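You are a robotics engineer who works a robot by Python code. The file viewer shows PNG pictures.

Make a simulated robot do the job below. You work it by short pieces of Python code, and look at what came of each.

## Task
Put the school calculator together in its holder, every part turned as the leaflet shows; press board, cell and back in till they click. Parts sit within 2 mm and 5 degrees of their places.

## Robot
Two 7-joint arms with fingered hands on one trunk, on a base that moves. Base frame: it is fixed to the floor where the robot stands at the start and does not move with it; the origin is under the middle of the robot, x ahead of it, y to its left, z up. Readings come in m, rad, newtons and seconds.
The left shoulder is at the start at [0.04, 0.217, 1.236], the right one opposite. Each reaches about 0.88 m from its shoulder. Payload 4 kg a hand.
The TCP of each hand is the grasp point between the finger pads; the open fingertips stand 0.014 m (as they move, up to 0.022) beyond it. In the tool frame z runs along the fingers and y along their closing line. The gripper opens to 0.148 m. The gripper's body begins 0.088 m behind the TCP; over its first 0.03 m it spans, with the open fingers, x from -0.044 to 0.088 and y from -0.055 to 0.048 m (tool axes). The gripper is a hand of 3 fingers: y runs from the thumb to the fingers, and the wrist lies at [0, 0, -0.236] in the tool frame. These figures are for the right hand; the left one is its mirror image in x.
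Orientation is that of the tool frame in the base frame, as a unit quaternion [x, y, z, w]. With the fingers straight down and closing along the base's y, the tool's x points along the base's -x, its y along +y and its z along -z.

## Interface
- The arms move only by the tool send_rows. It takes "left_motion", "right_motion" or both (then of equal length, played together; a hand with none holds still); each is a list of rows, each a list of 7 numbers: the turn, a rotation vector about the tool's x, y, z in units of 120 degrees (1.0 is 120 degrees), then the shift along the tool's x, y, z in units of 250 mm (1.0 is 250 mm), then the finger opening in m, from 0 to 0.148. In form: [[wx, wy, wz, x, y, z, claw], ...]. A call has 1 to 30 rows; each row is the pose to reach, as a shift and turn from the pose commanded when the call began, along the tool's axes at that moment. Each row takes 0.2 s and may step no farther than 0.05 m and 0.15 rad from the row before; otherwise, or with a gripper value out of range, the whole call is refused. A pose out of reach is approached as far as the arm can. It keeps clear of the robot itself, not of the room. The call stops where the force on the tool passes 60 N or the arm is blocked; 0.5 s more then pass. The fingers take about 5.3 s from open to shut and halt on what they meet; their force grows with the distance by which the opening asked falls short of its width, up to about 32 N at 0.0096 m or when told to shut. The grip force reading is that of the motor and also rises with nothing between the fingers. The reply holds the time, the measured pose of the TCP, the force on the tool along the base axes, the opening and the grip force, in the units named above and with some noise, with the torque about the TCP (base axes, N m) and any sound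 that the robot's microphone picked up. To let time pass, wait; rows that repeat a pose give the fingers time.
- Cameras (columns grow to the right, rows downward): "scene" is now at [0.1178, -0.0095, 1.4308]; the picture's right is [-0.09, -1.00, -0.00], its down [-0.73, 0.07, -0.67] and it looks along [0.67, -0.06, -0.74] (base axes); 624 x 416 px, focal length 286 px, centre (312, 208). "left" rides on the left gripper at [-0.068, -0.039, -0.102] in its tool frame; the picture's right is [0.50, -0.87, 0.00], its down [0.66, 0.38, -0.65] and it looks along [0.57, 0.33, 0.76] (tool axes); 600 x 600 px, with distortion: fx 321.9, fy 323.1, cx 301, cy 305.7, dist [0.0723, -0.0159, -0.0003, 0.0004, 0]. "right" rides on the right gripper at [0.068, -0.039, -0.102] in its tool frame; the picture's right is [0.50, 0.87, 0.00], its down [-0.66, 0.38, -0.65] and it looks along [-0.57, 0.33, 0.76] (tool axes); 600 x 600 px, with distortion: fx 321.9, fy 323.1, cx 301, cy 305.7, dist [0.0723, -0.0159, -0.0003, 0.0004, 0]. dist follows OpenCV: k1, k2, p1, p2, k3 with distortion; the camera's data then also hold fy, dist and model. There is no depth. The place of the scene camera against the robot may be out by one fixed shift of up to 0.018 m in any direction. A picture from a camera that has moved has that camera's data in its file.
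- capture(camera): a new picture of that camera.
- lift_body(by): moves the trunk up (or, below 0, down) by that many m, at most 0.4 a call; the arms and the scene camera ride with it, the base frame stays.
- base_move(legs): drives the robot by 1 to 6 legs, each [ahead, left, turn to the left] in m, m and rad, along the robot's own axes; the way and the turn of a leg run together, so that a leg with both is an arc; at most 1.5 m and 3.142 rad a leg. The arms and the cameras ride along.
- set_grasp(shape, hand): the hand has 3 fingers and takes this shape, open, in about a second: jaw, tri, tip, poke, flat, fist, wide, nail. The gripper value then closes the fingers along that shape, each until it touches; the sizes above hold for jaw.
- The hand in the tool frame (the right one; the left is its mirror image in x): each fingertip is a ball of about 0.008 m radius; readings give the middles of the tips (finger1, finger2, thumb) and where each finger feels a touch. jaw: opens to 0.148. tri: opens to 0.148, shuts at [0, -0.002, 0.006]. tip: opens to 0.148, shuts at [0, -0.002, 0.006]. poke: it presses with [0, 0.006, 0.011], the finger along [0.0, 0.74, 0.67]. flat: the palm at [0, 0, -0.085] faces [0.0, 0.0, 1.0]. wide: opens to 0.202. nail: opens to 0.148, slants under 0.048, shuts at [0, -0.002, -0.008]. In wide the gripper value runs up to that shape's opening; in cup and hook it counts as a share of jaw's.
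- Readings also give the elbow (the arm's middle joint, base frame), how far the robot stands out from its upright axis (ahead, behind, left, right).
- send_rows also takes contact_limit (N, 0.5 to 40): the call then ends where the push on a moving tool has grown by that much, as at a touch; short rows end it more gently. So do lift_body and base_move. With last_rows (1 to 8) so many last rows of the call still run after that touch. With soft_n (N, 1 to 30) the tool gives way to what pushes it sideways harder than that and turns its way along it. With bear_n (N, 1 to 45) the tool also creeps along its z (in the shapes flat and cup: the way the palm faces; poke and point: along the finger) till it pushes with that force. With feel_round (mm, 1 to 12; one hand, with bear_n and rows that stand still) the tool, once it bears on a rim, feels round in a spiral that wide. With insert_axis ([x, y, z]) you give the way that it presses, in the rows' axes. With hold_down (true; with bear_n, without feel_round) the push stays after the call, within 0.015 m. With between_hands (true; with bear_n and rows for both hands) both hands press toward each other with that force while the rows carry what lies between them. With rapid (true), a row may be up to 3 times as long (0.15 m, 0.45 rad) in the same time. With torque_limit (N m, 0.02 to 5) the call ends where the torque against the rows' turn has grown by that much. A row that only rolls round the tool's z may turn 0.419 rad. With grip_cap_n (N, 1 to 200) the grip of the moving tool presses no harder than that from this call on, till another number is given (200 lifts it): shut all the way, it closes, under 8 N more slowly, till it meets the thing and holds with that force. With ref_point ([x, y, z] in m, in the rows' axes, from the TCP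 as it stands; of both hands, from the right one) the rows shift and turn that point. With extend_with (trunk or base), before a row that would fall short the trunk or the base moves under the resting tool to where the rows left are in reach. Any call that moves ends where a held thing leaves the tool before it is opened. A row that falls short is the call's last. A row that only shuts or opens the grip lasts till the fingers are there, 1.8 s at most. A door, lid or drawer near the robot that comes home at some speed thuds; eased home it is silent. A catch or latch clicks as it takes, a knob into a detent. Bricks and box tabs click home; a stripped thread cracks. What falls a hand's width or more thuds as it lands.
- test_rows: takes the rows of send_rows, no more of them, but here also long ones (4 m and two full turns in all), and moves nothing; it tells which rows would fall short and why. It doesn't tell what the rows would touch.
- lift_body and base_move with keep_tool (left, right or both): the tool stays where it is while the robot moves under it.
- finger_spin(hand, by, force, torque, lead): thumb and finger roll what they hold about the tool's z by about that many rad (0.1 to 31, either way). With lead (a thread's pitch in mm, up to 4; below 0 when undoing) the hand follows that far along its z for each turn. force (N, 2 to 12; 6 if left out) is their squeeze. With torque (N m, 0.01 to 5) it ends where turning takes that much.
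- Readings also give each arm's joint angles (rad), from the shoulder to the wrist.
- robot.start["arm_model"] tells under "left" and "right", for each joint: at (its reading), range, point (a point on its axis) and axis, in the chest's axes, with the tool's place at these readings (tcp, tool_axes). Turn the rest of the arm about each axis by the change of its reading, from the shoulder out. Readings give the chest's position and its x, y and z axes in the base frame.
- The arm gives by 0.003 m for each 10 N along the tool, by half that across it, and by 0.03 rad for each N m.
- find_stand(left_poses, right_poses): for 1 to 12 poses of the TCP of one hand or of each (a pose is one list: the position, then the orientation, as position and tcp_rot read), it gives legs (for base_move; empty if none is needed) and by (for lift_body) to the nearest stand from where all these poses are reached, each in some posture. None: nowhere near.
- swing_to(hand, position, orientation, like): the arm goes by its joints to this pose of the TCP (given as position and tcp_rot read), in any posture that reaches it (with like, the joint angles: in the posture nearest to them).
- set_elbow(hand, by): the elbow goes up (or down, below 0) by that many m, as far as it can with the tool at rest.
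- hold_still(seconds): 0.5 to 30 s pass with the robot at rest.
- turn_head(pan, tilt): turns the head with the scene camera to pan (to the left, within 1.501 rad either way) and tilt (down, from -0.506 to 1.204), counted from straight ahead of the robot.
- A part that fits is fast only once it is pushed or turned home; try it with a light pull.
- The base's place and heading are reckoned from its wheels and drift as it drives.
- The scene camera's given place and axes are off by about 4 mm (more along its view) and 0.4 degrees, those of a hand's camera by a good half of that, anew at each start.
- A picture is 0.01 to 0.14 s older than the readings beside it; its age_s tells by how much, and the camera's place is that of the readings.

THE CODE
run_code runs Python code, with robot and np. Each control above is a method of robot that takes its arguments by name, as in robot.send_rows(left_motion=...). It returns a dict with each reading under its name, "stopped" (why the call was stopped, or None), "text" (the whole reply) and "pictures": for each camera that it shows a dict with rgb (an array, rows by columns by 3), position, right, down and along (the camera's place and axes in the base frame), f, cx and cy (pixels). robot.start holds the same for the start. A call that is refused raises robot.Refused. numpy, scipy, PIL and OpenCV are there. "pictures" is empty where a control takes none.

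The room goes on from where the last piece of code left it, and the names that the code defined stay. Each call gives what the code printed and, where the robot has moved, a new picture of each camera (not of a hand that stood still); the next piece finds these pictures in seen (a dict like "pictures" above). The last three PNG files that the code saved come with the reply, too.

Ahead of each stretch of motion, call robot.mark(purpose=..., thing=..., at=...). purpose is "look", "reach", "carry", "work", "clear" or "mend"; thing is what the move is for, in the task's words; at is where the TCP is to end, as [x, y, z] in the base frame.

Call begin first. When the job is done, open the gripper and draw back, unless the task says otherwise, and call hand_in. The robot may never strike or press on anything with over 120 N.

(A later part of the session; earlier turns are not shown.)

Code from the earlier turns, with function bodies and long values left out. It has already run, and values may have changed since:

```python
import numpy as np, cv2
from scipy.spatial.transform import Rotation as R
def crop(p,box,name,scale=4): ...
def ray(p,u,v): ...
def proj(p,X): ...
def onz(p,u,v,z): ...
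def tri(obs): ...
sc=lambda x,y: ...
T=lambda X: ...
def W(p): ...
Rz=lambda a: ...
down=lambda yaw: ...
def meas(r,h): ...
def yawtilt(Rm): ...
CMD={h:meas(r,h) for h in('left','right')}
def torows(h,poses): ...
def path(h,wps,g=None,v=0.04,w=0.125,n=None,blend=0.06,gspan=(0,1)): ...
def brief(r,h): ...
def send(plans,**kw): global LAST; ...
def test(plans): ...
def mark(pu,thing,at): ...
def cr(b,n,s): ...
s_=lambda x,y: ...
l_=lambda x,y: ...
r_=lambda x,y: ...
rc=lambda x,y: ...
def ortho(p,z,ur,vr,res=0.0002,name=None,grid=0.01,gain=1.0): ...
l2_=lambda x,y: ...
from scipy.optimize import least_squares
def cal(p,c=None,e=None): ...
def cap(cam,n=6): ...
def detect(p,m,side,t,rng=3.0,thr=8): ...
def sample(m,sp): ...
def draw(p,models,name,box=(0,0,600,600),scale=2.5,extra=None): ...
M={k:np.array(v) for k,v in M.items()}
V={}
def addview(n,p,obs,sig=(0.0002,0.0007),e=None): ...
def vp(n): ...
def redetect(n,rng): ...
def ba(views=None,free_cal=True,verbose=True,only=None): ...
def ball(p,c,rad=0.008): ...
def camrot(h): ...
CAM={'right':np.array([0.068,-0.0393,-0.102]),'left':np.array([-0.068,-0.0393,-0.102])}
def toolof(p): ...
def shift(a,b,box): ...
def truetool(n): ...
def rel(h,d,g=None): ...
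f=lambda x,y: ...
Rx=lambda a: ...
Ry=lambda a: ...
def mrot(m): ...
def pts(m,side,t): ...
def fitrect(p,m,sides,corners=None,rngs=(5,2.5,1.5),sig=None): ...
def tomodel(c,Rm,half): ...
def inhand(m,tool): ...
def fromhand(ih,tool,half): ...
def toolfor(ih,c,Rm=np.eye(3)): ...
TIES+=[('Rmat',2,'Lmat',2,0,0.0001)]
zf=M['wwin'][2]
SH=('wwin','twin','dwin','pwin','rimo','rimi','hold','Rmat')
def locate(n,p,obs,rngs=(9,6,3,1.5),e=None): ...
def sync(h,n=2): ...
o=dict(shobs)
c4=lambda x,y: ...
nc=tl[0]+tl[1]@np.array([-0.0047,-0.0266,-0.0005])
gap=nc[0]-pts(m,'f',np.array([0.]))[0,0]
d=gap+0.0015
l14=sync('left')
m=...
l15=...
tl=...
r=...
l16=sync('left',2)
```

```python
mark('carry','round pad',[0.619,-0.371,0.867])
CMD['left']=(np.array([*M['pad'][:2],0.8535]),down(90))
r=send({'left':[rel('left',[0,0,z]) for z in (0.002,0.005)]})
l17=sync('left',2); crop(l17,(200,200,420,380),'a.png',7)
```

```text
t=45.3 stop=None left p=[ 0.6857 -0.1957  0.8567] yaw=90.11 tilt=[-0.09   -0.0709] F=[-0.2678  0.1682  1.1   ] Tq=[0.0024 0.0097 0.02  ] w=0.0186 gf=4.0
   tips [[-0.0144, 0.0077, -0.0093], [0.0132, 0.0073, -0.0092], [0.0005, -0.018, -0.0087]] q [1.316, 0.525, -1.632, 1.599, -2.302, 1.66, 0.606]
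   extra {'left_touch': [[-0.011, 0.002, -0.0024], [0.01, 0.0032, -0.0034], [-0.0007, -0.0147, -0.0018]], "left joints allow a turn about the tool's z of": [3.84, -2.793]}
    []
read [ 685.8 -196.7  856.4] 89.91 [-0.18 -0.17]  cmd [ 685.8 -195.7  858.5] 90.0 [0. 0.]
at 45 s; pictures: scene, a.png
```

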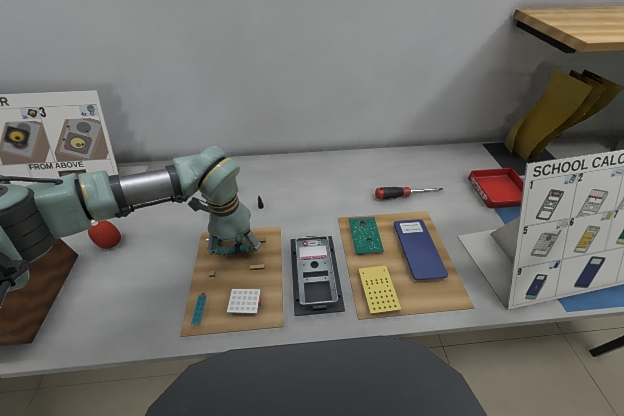

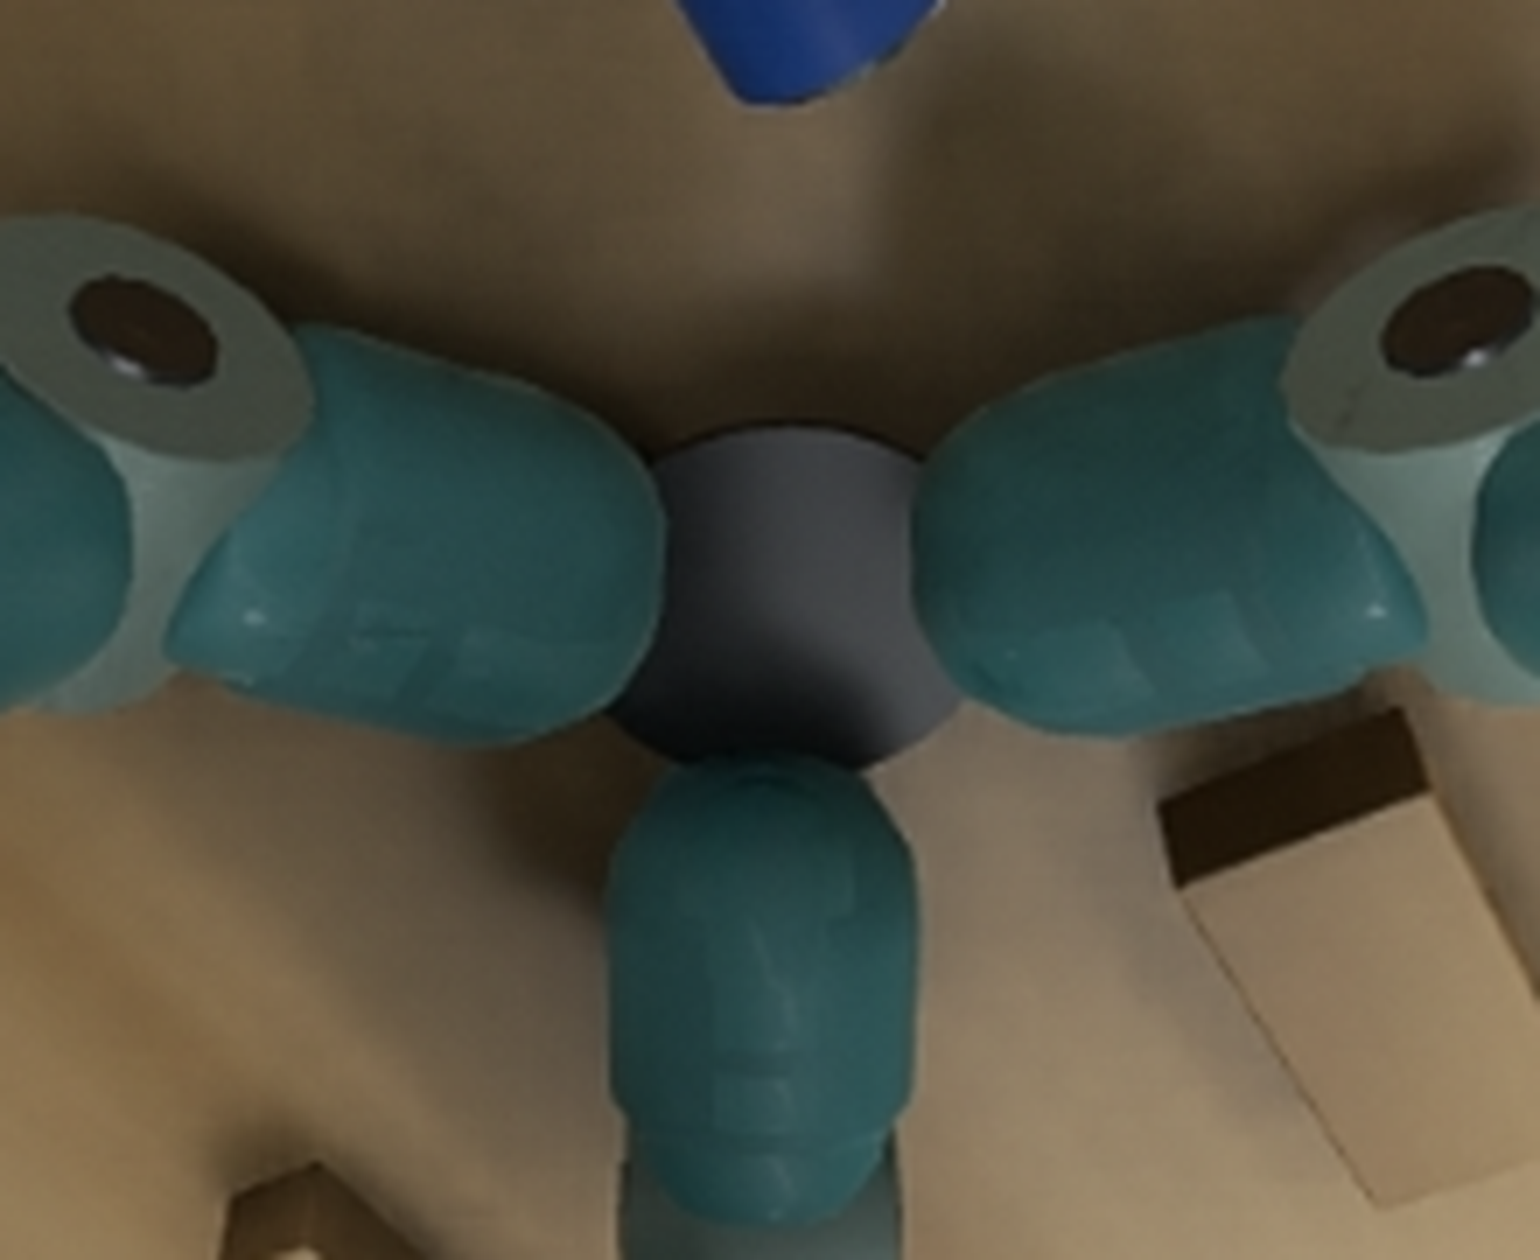

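```python
tl=locate('l17',l17,{'Lmat':[('f',.1,.7),('f',-.95,-.6),('r',.3,.95),('r',-.7,0)],'dispS':['f','r'],'hold':[('f',-.9,.8)]},rngs=(6,3,1.5))
def fitcirc(p,m,arcs,rngs=(4,2,1.5),sig=(.01,.01,.001,3e-5)):
    m=np.array(m,float); m0=m.copy()
    for rng in rngs:
        d=np.concatenate([detect(p,m,'c',np.radians(np.linspace(a,b,12)),rng,thr=5) for a,b in arcs])
        res=lambda x:((proj(p,pts(x,'c',d[:,0]))-d[:,1:3])*d[:,3:5]).sum(1)
        s=least_squares(lambda x:np.r_[res(x)/.7,(x-m0)/sig],m,x_scale=1e-3,loss='soft_l1'); m=s.x
    print('circ',np.round(m*1000,2),np.round(np.sqrt(np.diag(np.linalg.inv(s.jac.T@s.jac)))*1000,2),len(d),np.median(abs(res(m)))); return m
mp=fitcirc(vp('l17'),[*tl[0][:2],tl[0][2]+0.003,0.012],[(35,85),(185,205),(275,295)])
PH=tl[1].T@(mp[:3]-tl[0]); print(PH)
draw(vp('l17'),[mp],'a.png',(240,230,380,340),9)
```

```text
l17 68 med 0.08 out 1 [-0.3 -0.7  0.3  0.3 -0.5 -0.6]
    [('Lmat', 'f', 10), ('Lmat', 'f', 1), ('Lmat', 'r', 12), ('Lmat', 'r', 13), ('dispS', 'f', 4), ('dispS', 'r', 14), ('hold', 'f', 14)]
true tool [ 685.6 -196.2  855.7] 89.92 [-0.14 -0.14]
circ [ 688.09 -194.65  859.58   12.01] [0.19 0.34 0.48 0.03] 36 0.05518651447011032
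[-0.0016 -0.0025 -0.0039]
at 45 s; pictures: a.png
```

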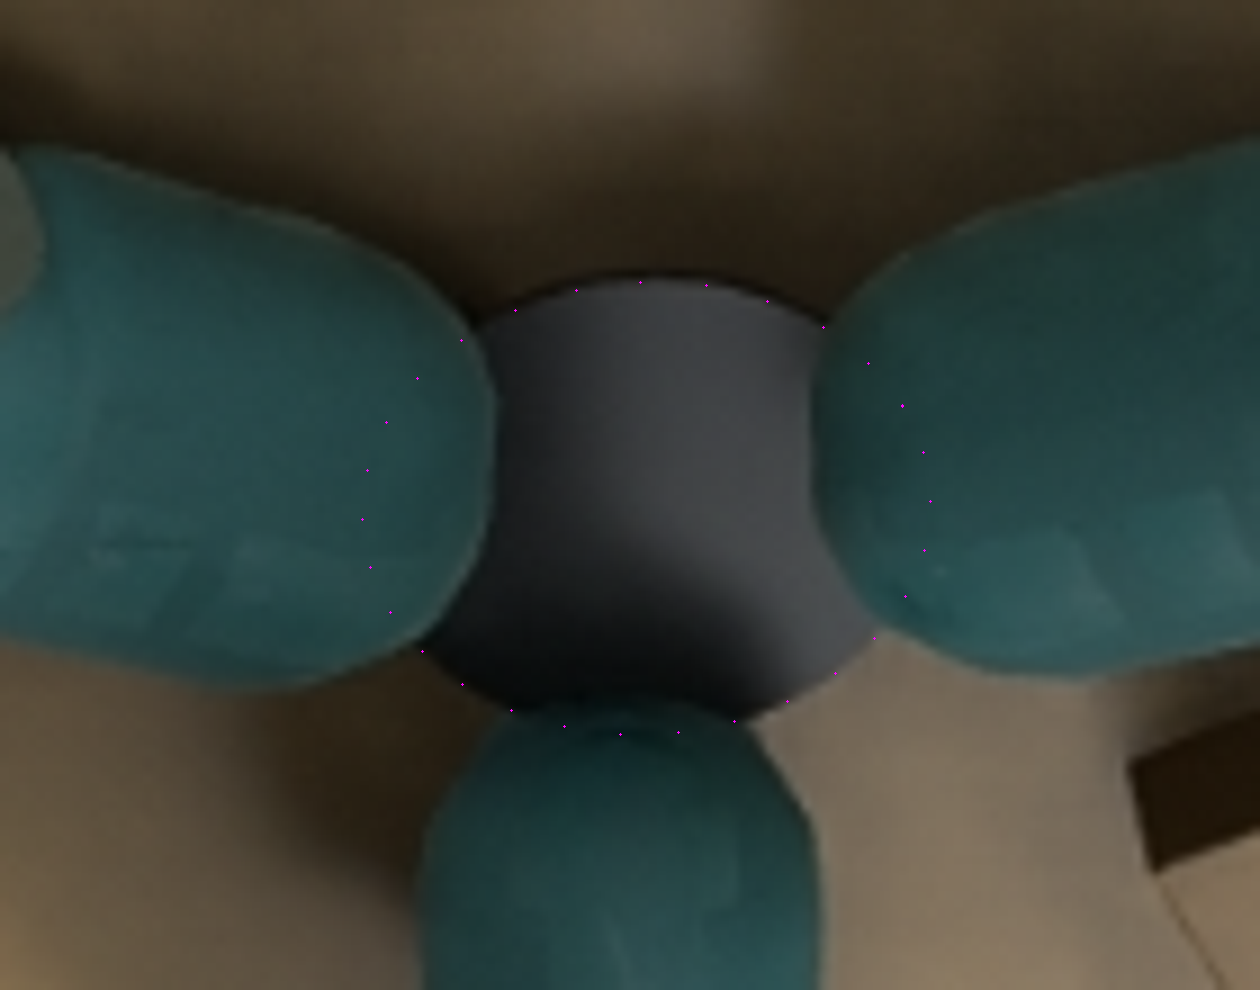

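```python
PH=np.array([-0.0010,-0.0021,-0.0030]); CMD['left']=tl
hc=M['pwin'][:3].copy()
def padtool(ztop,yaw=150): return (np.array([hc[0],hc[1],ztop])-down(yaw)@PH,down(yaw))
r=send({'left':path('left',[([0.683,-0.198,0.888],down(93)),padtool(0.891),padtool(0.878)],v=0.026,blend=0.04)})
l18=sync('left',2); draw(cal(l18),[M[k] for k in SH+('dispS',)],'a.png',(0,0,600,450),2.7)
```

```text
t=48.3 stop=None left p=[ 0.6198 -0.373   0.8775] yaw=149.98 tilt=[-0.2337  0.3406] F=[ 0.0922  0.8009 -0.3   ] Tq=[0. 0. 0.] w=0.0168 gf=3.9
   tips [[-0.0144, 0.0077, -0.0093], [0.0137, 0.0074, -0.0079], [0.0005, -0.018, -0.0087]] q [1.239, 0.147, -1.515, 1.625, -2.524, 1.937, 1.888]
   extra {'left_touch': [[-0.0098, 0.004, -0.0018], [0.0096, 0.0027, -0.0021], [0.0001, -0.0143, -0.0025]], "left joints allow a turn about the tool's z of": [5.236, -1.396]}
    []
read [ 618.3 -372.3  876.3] 150.1 [-0.03  0.22]  cmd [ 618.7 -373.5  875. ] 150.0 [0. 0.]
at 48 s; pictures: scene, left, a.png
```

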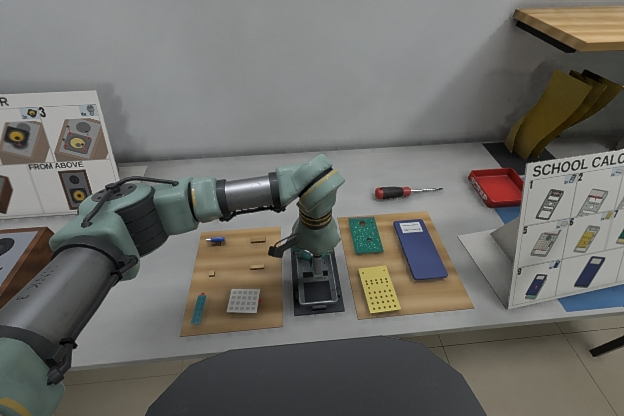

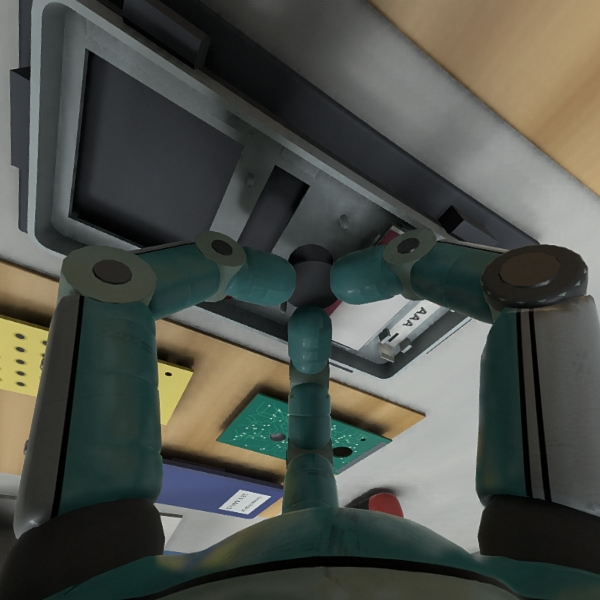

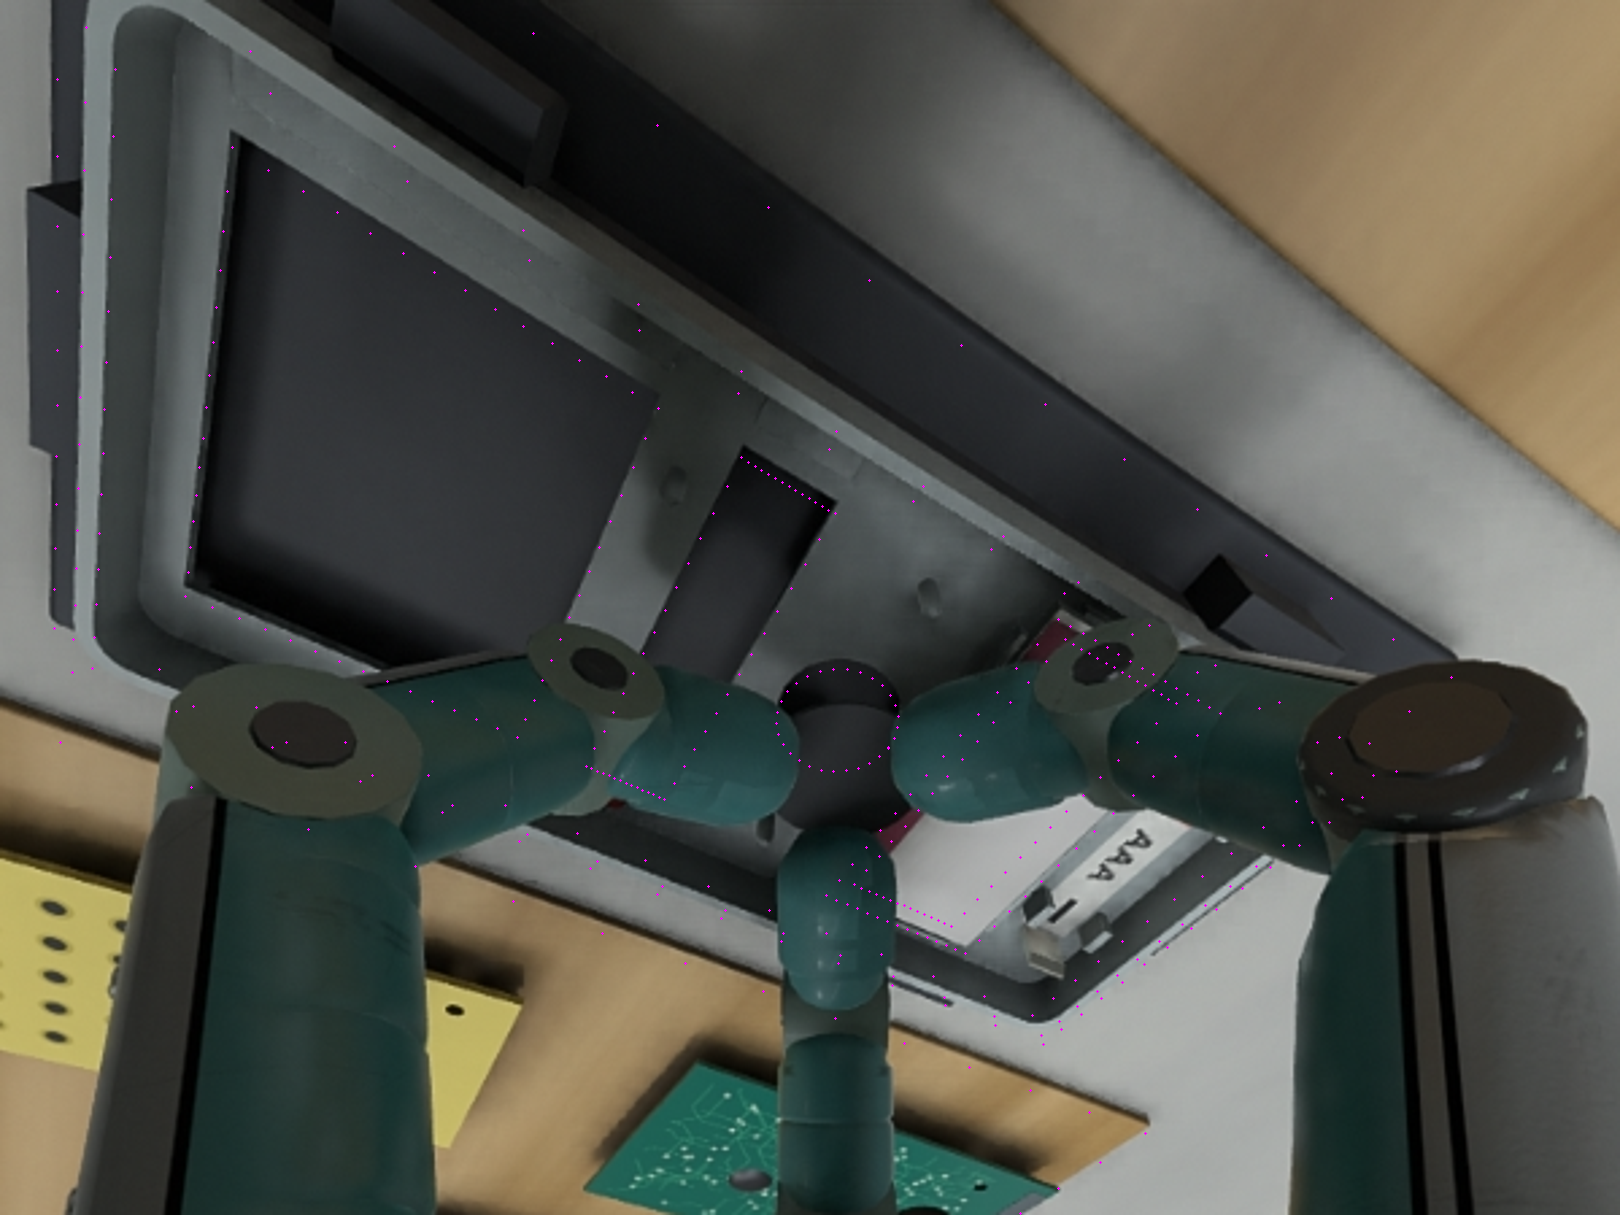

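```python
def e_from(p,tool):
    Mc=np.stack([p['right'],p['down'],p['along']],1); h=p['cam']
    return np.r_[Mc.T@(tool[0]+tool[1]@CAM[h]-p['position']),R.from_matrix(Mc.T@tool[1]@camrot(h)).as_rotvec()*.3]
obs150={'wwin':['l','n',('f',-.2,.9),('r',-.9,0)],'twin':['l',('n',-.1,.9),('f',-.1,.9)],'pwin':[('c',1.3,2.9)],'rimi':[('n',-.75,.75),('r',.6,.88),('f',-.75,.3)],'rimo':[('n',-.75,.75)],'hold':[('n',-.95,-.4),('n',.25,.6)],'Rmat':[('f',.4,.95)],'dispS':[('f',-.9,-.1)]}
tl=locate('l18',l18,obs150,rngs=(5,3,1.5),e=e_from(l18,CMD['left']))
ba()
tl=truetool('l18')
c=tl[0]+tl[1]@PH; print(c)
mp=fitcirc(vp('l18'),[*c,0.012],[(95,145),(245,265),(335,355)],sig=(.01,.01,.0004,3e-5)); print(tl[1].T@(mp[:3]-tl[0]))
draw(vp('l18'),[mp,M['pwin']],'a.png',(240,230,380,340),9)
_=ortho(vp('l18'),M['wwin'][2],(0.515,0.64),(-0.415,-0.325),0.0001,'b.png',gain=1.8,grid=0.005)
```

```text
l18 212 med 0.15 out 12 [-0.8  1.4  0.5  0.1  3.   1.9]
    [('wwin', 'l', 14), ('wwin', 'n', 14), ('wwin', 'f', 13), ('wwin', 'r', 14), ('twin', 'l', 14), ('twin', 'n', 14), ('twin', 'f', 14), ('pwin', 'c', 20), ('rimi', 'n', 14), ('rimi', 'r', 14), ('rimi', 'f', 14), ('rimo', 'n', 14), ('hold', 'n', 12), ('hold', 'n', 10), ('Rmat', 'f', 8), ('dispS', 'f', 9)]
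true tool [ 618.7 -373.7  876.8] 150.13 [0.07 0.05]
Lmat [ 619.1 -196.   853.    -1.2  126.9   99.4] +- [0.6 0.6 1.4 1.6 0.3 0.3]
Rmat [ 626.  -569.5  853.    -2.4  134.4  121.4] +- [0.8 4.8 1.4 2.4 0.6 4.5]
disp [ 627.  -179.3  855.9  -19.9   15.5   31.5] +- [0.6 0.6 1.4 2.6 0.1 0.1]
disp2 [ 625.9 -180.1  855.9  208.3   15.5   31.4] +- [0.6 0.6 1.4 2.6 0.1 0.1]
dispS [ 650.4 -372.2  866.8    1.6   15.5   31.5] +- [ 0.7  1.4  1.4 10.6  0.1  0.1]
dwin [ 650.6 -371.   864.1   -0.5   10.9   28.8] +- [0.6 0.7 1.4 1.6 0.1 0.2]
hold [ 606.4 -371.7  854.    -1.4   96.1   51.4] +- [0.7 4.5 1.5 2.  0.3 4.5]
pad [ 685.5 -195.6  857.4   12. ] +- [0.6 0.6 1.4 0.1]
pwin [ 618.5 -371.   864.     9.6] +- [0.6 0.7 1.4 0.1]
red1 [ 553.5 -404.5  864.1    1.8] +- [0.7 0.7 1.4 0.1]
red2 [ 594.5 -404.7  864.1    1.9] +- [0.7 0.7 1.4 0.1]
rimi [ 606.6 -371.   874.1   -0.5   81.    37. ] +- [0.7 0.7 1.4 1.6 0.2 0.1]
rimo [ 606.6 -371.   874.1   -0.5   83.1   39. ] +- [0.7 0.7 1.4 1.6 0.2 0.1]
teal [ 541.9 -125.5  857.9  -78.    29.9    9.1] +- [0.7 0.7 1.4 3.  0.1 0.1]
twin [ 594.5 -371.   864.    -0.5    6.9   27.9] +- [0.7 0.7 1.4 1.6 0.  0.1]
white [ 547.8 -217.4  865.6 -119.    25.2   30.1] +- [0.7 0.6 1.4 2.9 0.1 0.1]
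wwin [ 553.5 -371.   864.1   -0.5   22.9   27.9] +- [0.7 0.7 1.4 1.6 0.1 0.1]
left [-3.1   0.2   0.86 -1.    0.59  2.05] +- [0.6 1.  1.  0.9 1.3 1.1]
l1 515 med 0.1 out 0 [-0.  -0.4 -0.2  1.   0.4  0.3]
l2 486 med 0.08 out 0 [ 0.5 -0.4  0.4  0.2  0.5 -0.6]
l3 183 med 0.06 out 7 [-0.8  0.4  0.5  0.2  0.4 -0.3]
l4 161 med 0.05 out 1 [ 0.7 -0.5 -0.5 -0.   0.1 -0.1]
l6 211 med 0.05 out 1 [-1.3  0.6  0.1 -0.1 -1.2 -0.6]
l7 170 med 0.07 out 1 [ 0.6  0.1 -0.  -0.1 -0.1 -1. ]
l10 258 med 0.06 out 0 [ 0.6  0.4 -0.1 -0.6  0.  -0.7]
l11 72 med 0.06 out 1 [-0.8 -0.7  0.3  0.4 -0.2 -0.4]
l12 100 med 0.07 out 1 [ 0.3  0.7  0.2 -1.5 -0.4  0.2]
l13 100 med 0.18 out 4 [ 0.4 -0.3  0.1  0.3  1.1  4.7]
l14 107 med 0.09 out 1 [-0.4  1.1 -0.5  0.5 -0.3 -0.5]
l15 68 med 0.06 out 0 [-0.7  0.  -0.9 -0.4 -0.7  0.6]
l17 68 med 0.08 out 1 [-0.3 -0.8  0.2 -0.1 -0.3 -1. ]
l18 212 med 0.07 out 2 [-0.2  1.2  0.2 -0.   0.9 -0.1]
true tool [ 618.8 -373.2  876.9] 150.14 [-0.02  0.19]
[ 0.619  -0.3709  0.8799]
circ [ 618.82 -371.02  879.57   11.99] [0.19 0.26 0.38 0.03] 35 0.09122810946214538
[-0.0011 -0.0019 -0.0027]
at 48 s; pictures: a.png, b.png
```

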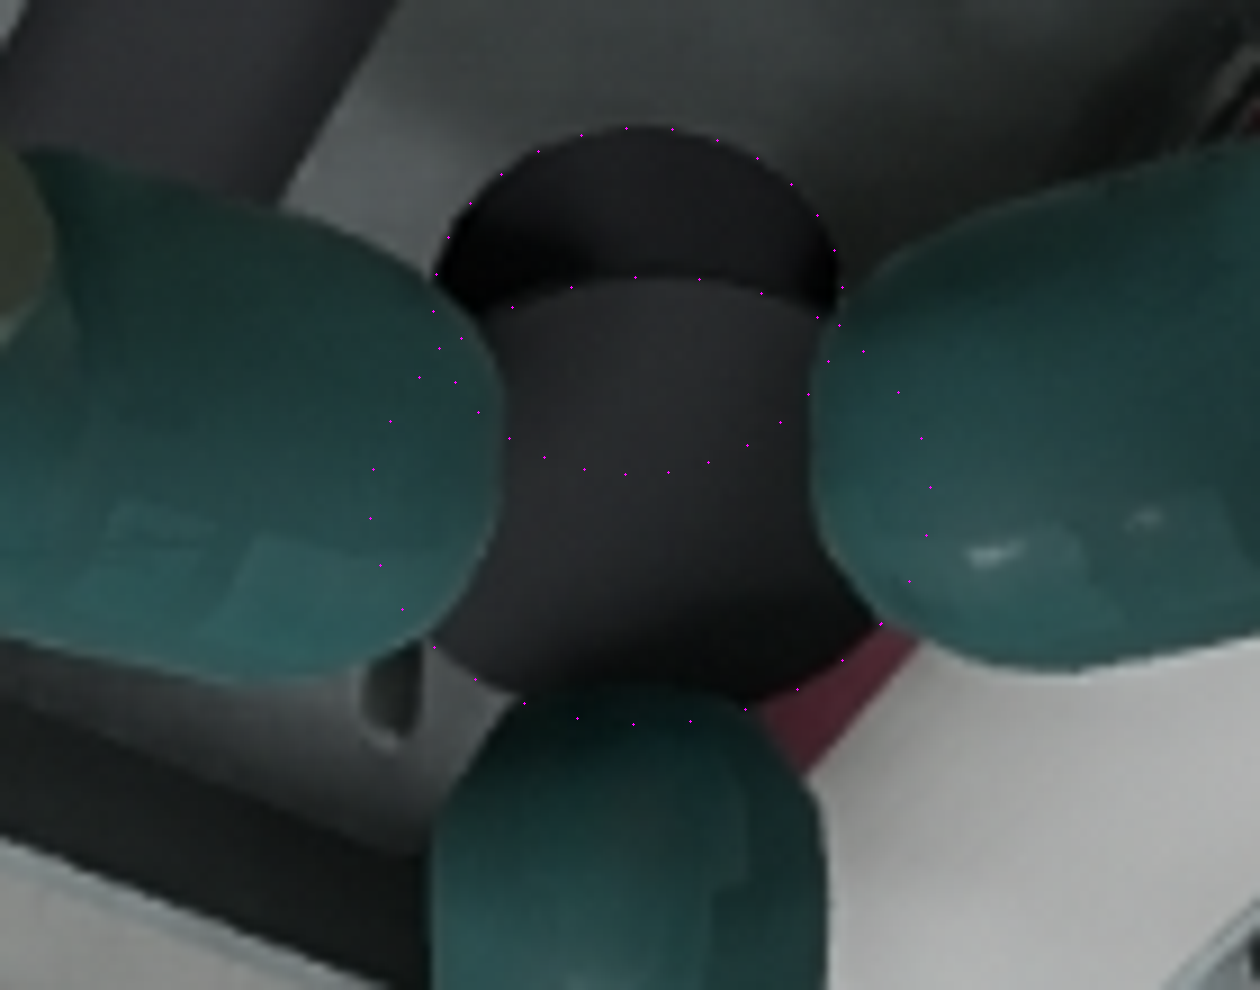

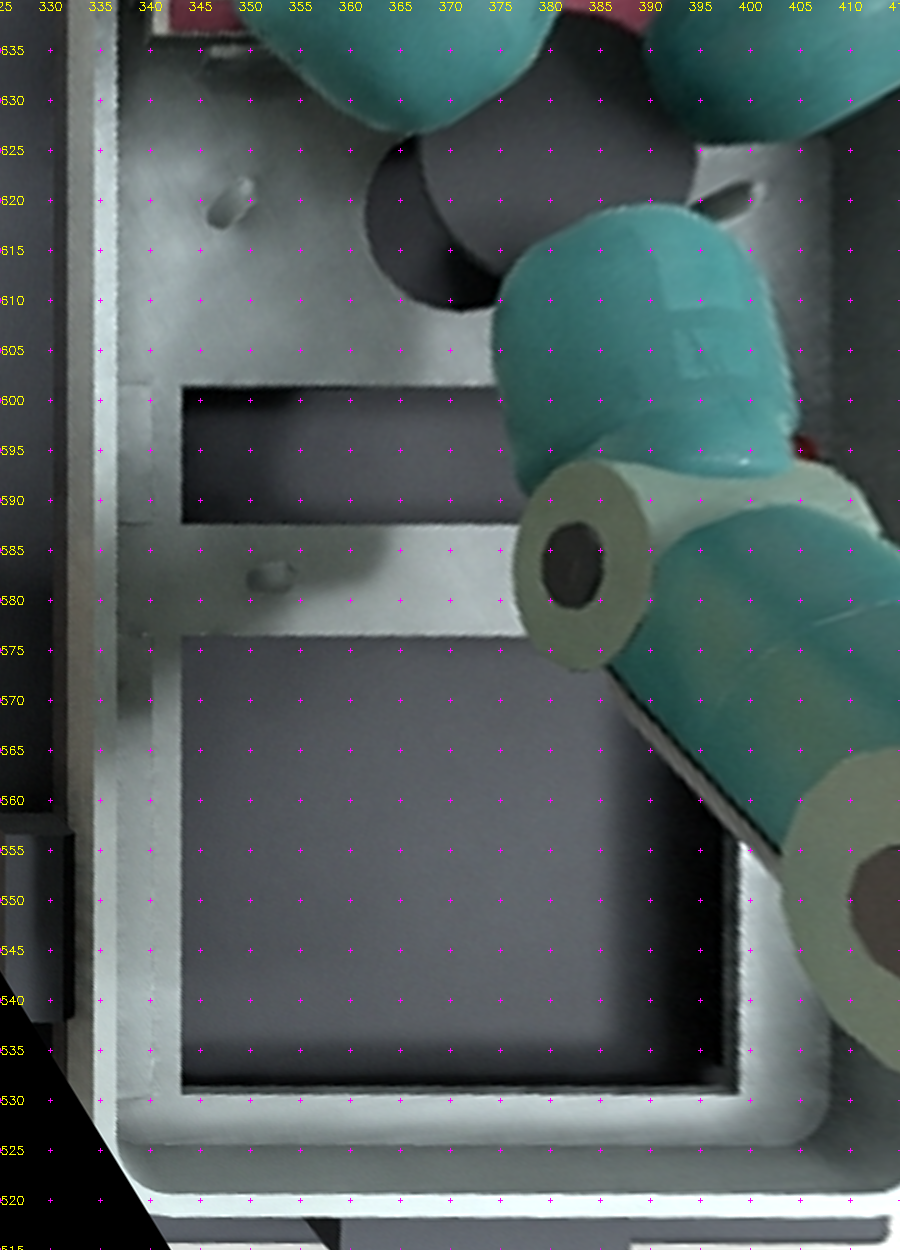

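```python
CMD['left']=tl; PH=tl[1].T@(mp[:3]-tl[0]); hc=M['pwin'][:3].copy(); zf=M['wwin'][2]
r=send({'left':[(*padtool(zf+z),0.0) for z in(0.012,0.008,0.006,0.005,0.004,0.0033,0.0026)]},contact_limit=1.5)
l19=sync('left',2)
tl=locate('l19',l19,obs150,rngs=(6,3,1.5),e=e_from(l19,CMD['left']))
c=tl[0]+tl[1]@PH; print(c)
mp=fitcirc(vp('l19'),[*c,0.012],[(95,145),(245,265),(335,355)],sig=(.01,.01,.0004,3e-5))
q=dict(vp('l19')); q['rgb']=np.clip(255*(q['rgbf']/255)**.6,0,255).astype(np.uint8)
draw(q,[mp,M['pwin']],'a.png',(180,180,440,380),5)
```

```text
t=50.0 stop=stopped in row 6 (left hand): the force on the tool changed by as much as was asked; the commanded pose now lies on the row's line, as far along as the tool got left p=[ 0.6199 -0.3734  0.8677] yaw=149.98 tilt=[-0.2764  0.2343] F=[ 0.0996 -0.436  -0.1   ] Tq=[-0.0024 -0.0097 -0.02  ] w=0.0171 gf=3.4
   tips [[-0.0144, 0.0077, -0.0093], [0.0127, 0.0058, -0.0083], [0.0005, -0.018, -0.0087]] q [1.222, 0.147, -1.522, 1.613, -2.532, 1.918, 1.888]
   extra {'left_touch': [[-0.0095, 0.0046, -0.0017], [0.0103, 0.0034, -0.0015], [0.0004, -0.0138, -0.0021]], "left joints allow a turn about the tool's z of": [5.236, -1.222], 'stopped in row 6 (left hand)': "the force on the tool changed by as much as was asked; the commanded pose now lies on the row's line, as far along as the tool got"}
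    []
read [ 619.3 -373.6  866.9] 150.12 [-0.29  0.14]  cmd [ 619.9 -373.4  867.7] 150.0 [0. 0.]
l19 151 med 0.07 out 5 [-0.  -0.5 -0.4  2.2 -0.1  0.6]
    [('wwin', 'l', 11), ('wwin', 'n', 14), ('wwin', 'f', 5), ('wwin', 'r', 7), ('twin', 'l', 14), ('twin', 'n', 9), ('twin', 'f', 11), ('pwin', 'c', 17), ('rimi', 'n', 14), ('rimi', 'r', 14), ('rimi', 'f', 14), ('Rmat', 'f', 8), ('dispS', 'f', 13)]
true tool [ 618.8 -372.8  866.8] 150.09 [-0.17  0.19]
[ 0.6189 -0.3706  0.8695]
circ [ 619.14 -369.92  870.36   12.02] [0.25 0.38 0.56 0.04] 34 0.2007997138345911
at 50 s; pictures: scene, left, a.png
```

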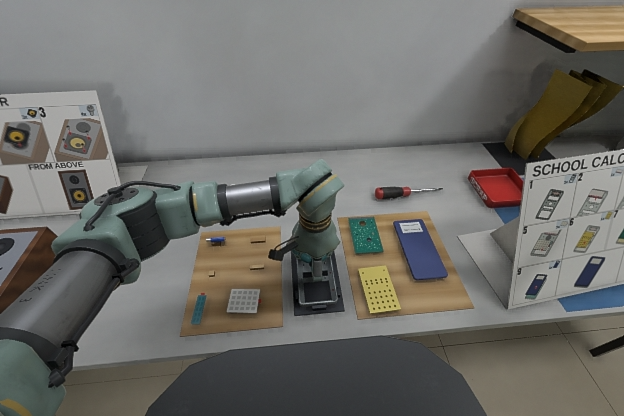

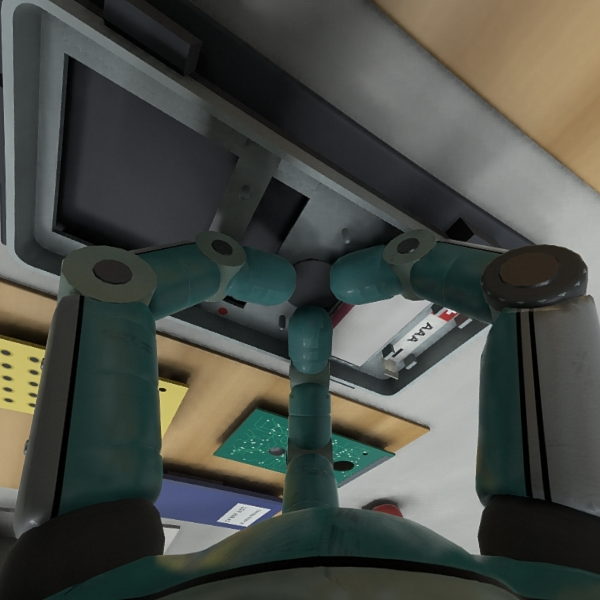

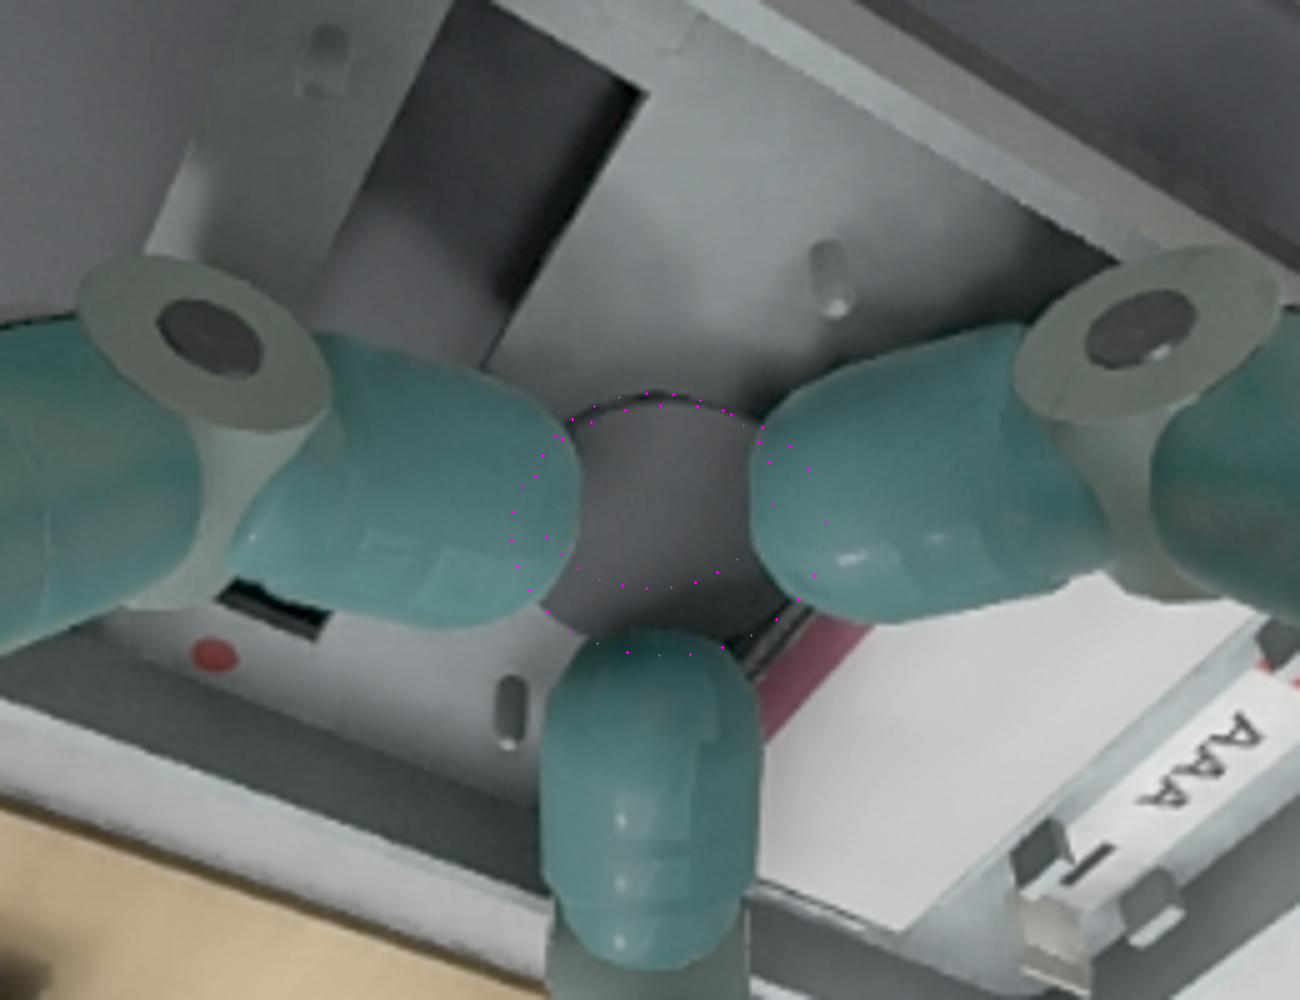

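```python
CMD['left']=tl
r=send({'left':[rel('left',[-0.0005,-0.0006,-0.0005]),rel('left',[-0.0005,-0.0006,-0.0016])]})
if abs(r['left_ft_force'][2])<5:
    r=send({'left':[rel('left',[0,0,0],0.021),rel('left',[0,0,0.0005],0.026)]})
l20=sync('left',2)
def gam(p,g=.6): q=dict(p); q['rgb']=np.clip(255*(q['rgbf']/255)**g,0,255).astype(np.uint8); return q
tl=locate('l20',l20,obs150,rngs=(6,3,1.5),e=e_from(l20,CMD['left']))
draw(gam(vp('l20')),[np.r_[hc[:2],zf+0.0012,0.012]],'a.png',(180,180,440,380),5)
```

```text
t=50.5 stop=None left p=[ 0.6194 -0.3738  0.8676] yaw=149.98 tilt=[-0.2764  0.2343] F=[1.014  0.7822 2.2   ] Tq=[-0.0604 -0.0367  0.    ] w=0.0171 gf=4.2
   tips [[-0.0144, 0.0077, -0.0093], [0.0127, 0.0058, -0.0083], [0.0005, -0.018, -0.0087]] q [1.222, 0.147, -1.522, 1.614, -2.534, 1.92, 1.89]
   extra {'left_touch': [[-0.0097, 0.0045, -0.0017], [0.0097, 0.0033, -0.0015], [-0.0003, -0.0138, -0.0024]], "left joints allow a turn about the tool's z of": [5.236, -1.222]}
    []
t=52.1 stop=None left p=[ 0.6181 -0.3746  0.8675] yaw=150.09 tilt=[-0.1064  0.0426] F=[-0.3364 -0.5356  4.6   ] Tq=[ 0.1292 -0.1035 -0.01  ] w=0.0274 gf=0.0
   tips [[-0.0186, 0.0091, -0.0086], [0.0176, 0.0111, -0.0076], [0.0, -0.024, -0.009]] q [1.223, 0.143, -1.522, 1.616, -2.536, 1.922, 1.894]
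   extra {'left_touch': [None, [0.0339, 0.02, -0.0062], [-0.0001, -0.0454, -0.0055]], "left joints allow a turn about the tool's z of": [5.236, -1.222]}
    []
read [ 618.  -374.4  867.2] 150.03 [-0.11  0.09]  cmd [ 618.3 -373.4  865.7] 150.09 [-0.17  0.19]
l20 84 med 0.18 out 14 [-1.1 -0.   2.8  0.2  2.   1.9]
    [('wwin', 'r', 9), ('twin', 'n', 10), ('twin', 'f', 12), ('pwin', 'c', 4), ('rimi', 'n', 14), ('rimi', 'r', 14), ('rimi', 'f', 5), ('Rmat', 'f', 8), ('dispS', 'f', 8)]
true tool [ 618.2 -376.4  865. ] 150.02 [-0.02 -0.04]
at 52 s; pictures: scene, left, a.png
```

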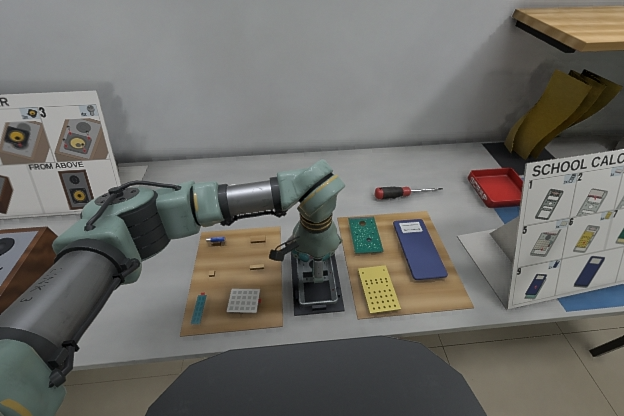

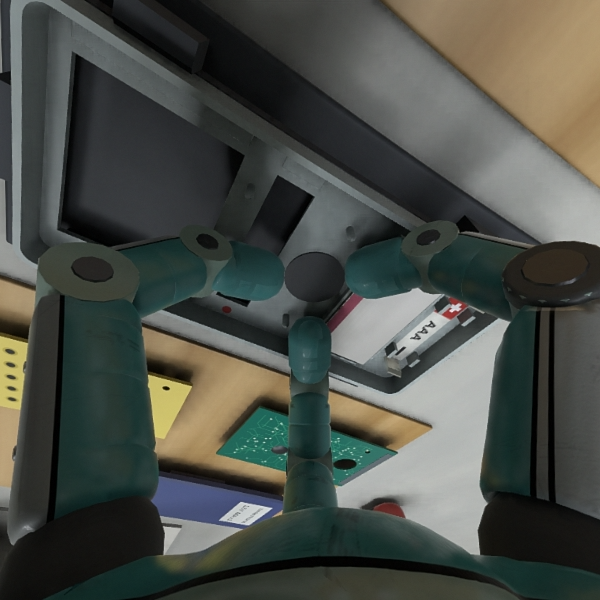

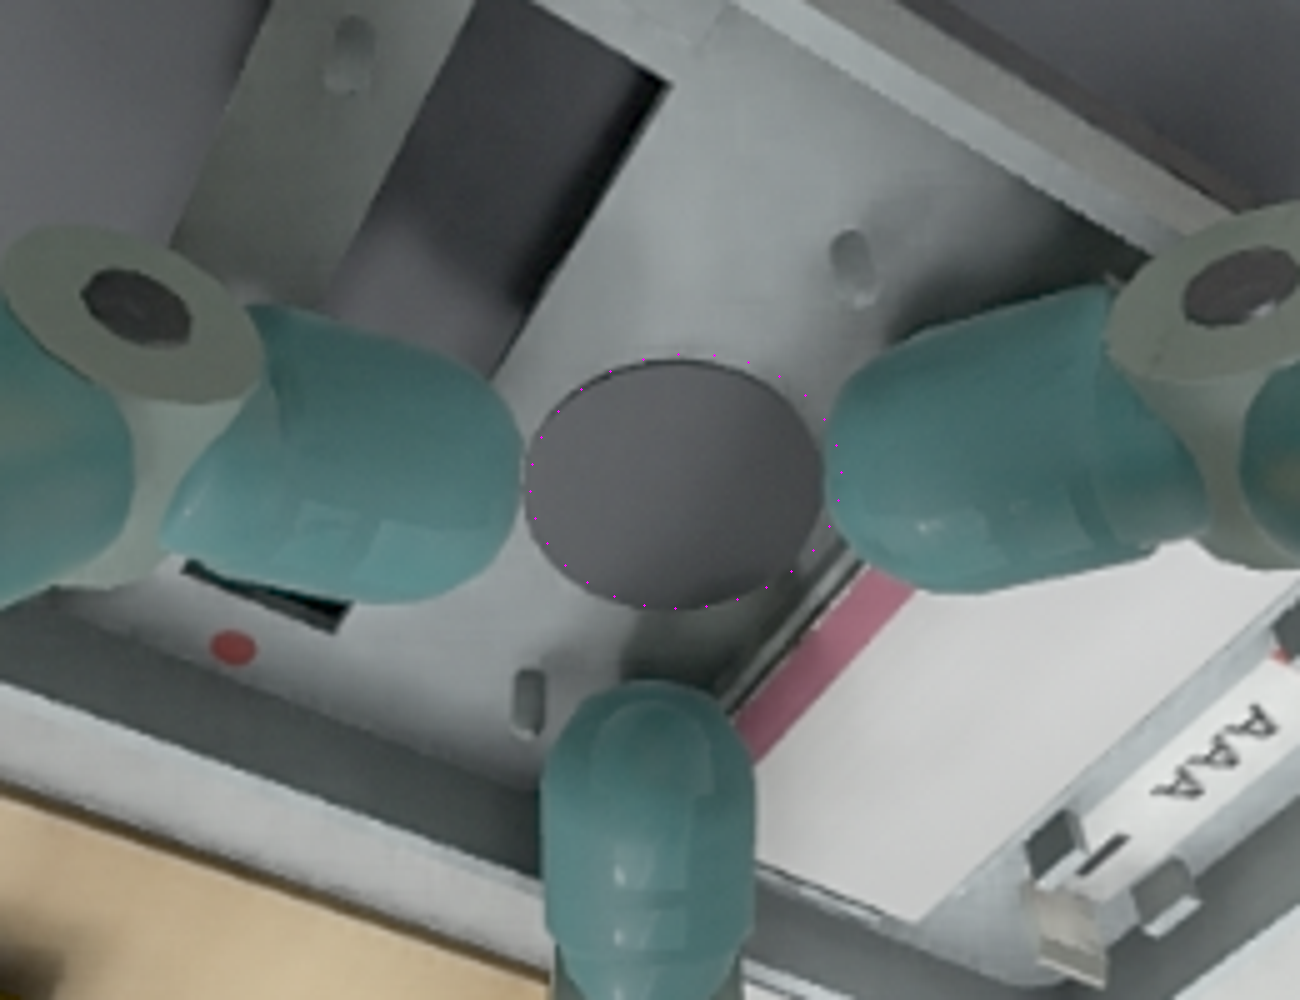

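```python
def posefit(n):
    v=V[n]; dd=v['det']
    if not dd: return 0
    X=np.concatenate([pts(M[k],s,d[:,0]) for k,s,d in dd]); d=np.concatenate([d for _,_,d in dd])
    res=lambda e:((proj(cal(v['p'],e=e),X)-d[:,1:3])*d[:,3:5]).sum(1)
    def f(x): e=res(x); return np.r_[np.sign(e)*np.sqrt(np.log1p((e/.5)**2))*.5/0.7,x/np.repeat(v['sig'],3)]
    v['e']=least_squares(f,v['e'],x_scale=1e-3).x; return int((abs(res(v['e']))<.4).sum())
def locate(n,p,obs,cmd=None):
    best=None; rs=np.random.RandomState(0)
    inits=[np.zeros(6),e_from(p,cmd or CMD[p['cam']])]+[np.r_[rs.randn(3)*.001,0,0,0] for i in range(4)]
    for e in inits:
        addview(n,p,obs,sig=(0.0012,0.002),e=e.copy())
        for rng in(6,3,1.5): redetect(n,rng); k=posefit(n)
        if best is None or k>best[0]: best=(k,V[n])
    V[n]=best[1]; tot=sum(len(sample(M[k],sp)[1]) for k in obs for sp in obs[k])
    print(n,'inliers',best[0],'/',tot,np.round(V[n]['e']*1000,1))
    return truetool(n)
obs20={'wwin':['l','n',('f',0,.9),('r',-.9,-.4)],'twin':['l',('n',.3,.9),('f',.1,.9)],'rimi':[('n',-.7,.7),('r',.6,.88),('r',-.25,.15),('f',-.75,.3)],'rimo':[('n',-.7,.7)],'Rmat':[('f',.4,.95)],'dispS':[('f',-.9,.5)],'red2':['c']}
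tl=locate('l20',l20,obs20)
M['padS']=fitcirc(vp('l20'),np.r_[hc[:2],zf+0.0012,0.012],[(170,260),(260,350),(350,430)],sig=(.01,.01,.003,3e-5))
```

```text
l20 inliers 199 / 216 [-0.3 -0.3 -0.8 -0.1  2.  -0.3]
true tool [ 617.6 -373.9  867.6] 150.11 [-0.07  0.02]
circ [ 618.04 -370.39  866.04   12.  ] [0.29 0.4  0.59 0.03] 35 0.1522205655576545
at 52 s; pictures: none, as the robot has not moved
```

```python
M['padS']=np.r_[hc[:2],zf+0.0012,0.012]; TIES.append(('padS',3,'pad',3,0,0.00005))
CMD['left']=(np.array([0.6183,-0.3734,0.8660]),CMD['left'][1])
m=M['teal']; ph=np.degrees(m[3])+90; Rg=Rz(ph)@Rx(-17)@down(120)
pg=np.array([m[0],m[1],M['Lmat'][2]+0.0051])-Rz(ph)@[0,0.0106,0]; print(pg)
pp=path('left',[(CMD['left'][0]+[0,0.002,0.035],down(151)),(pg+[0.003,-0.012,0.045],Rg),(pg+[0,0,0.012],Rg)],v=0.03,blend=0.04,g=0.029)
test({'left':pp})
```

```text
[ 0.5525 -0.1264  0.8581]
every row is in reach
left fingertips at the last pose, as now bent (base frame): [[0.558, -0.01, 0.876], [0.585, 0.011, 0.885], [0.551, 0.027, 0.876]]
at 52 s; pictures: scene
```

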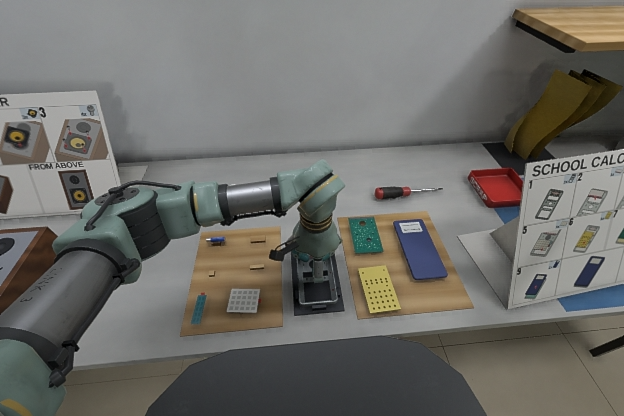

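```python
mark('reach','teal key strip',pg)
r=send({'left':pp}); print(T(r['left_elbow']))
l21=sync('left'); draw(cal(l21),[M[k] for k in('white','Lmat','teal')],'a.png',(0,0,600,450),2.7)
```

```text
t=56.1 stop=None left p=[ 0.5547 -0.1267  0.8718] yaw=-154.70 tilt=[ -0.9573 -16.753 ] F=[-0.8507  0.3102 -1.3   ] Tq=[ 0.0024  0.0097 -0.01  ] w=0.0289 gf=0.0
   tips [[-0.019, 0.0109, -0.0088], [0.0201, 0.0115, -0.0077], [-0.0003, -0.023, -0.0081]] q [1.166, 0.916, -1.653, 2.391, -2.871, 1.745, 3.016]
   extra {"left joints allow a turn about the tool's z of": [6.283, 0.0]}
    []
[0.4404 0.149  1.1367]
read [ 555.1 -127.2  870.5] -154.61 [ -0.93 -16.9 ]  cmd [ 552.5 -126.4  870.1] -154.47 [ -1.32 -16.95]
at 56 s; pictures: scene, left, a.png
```

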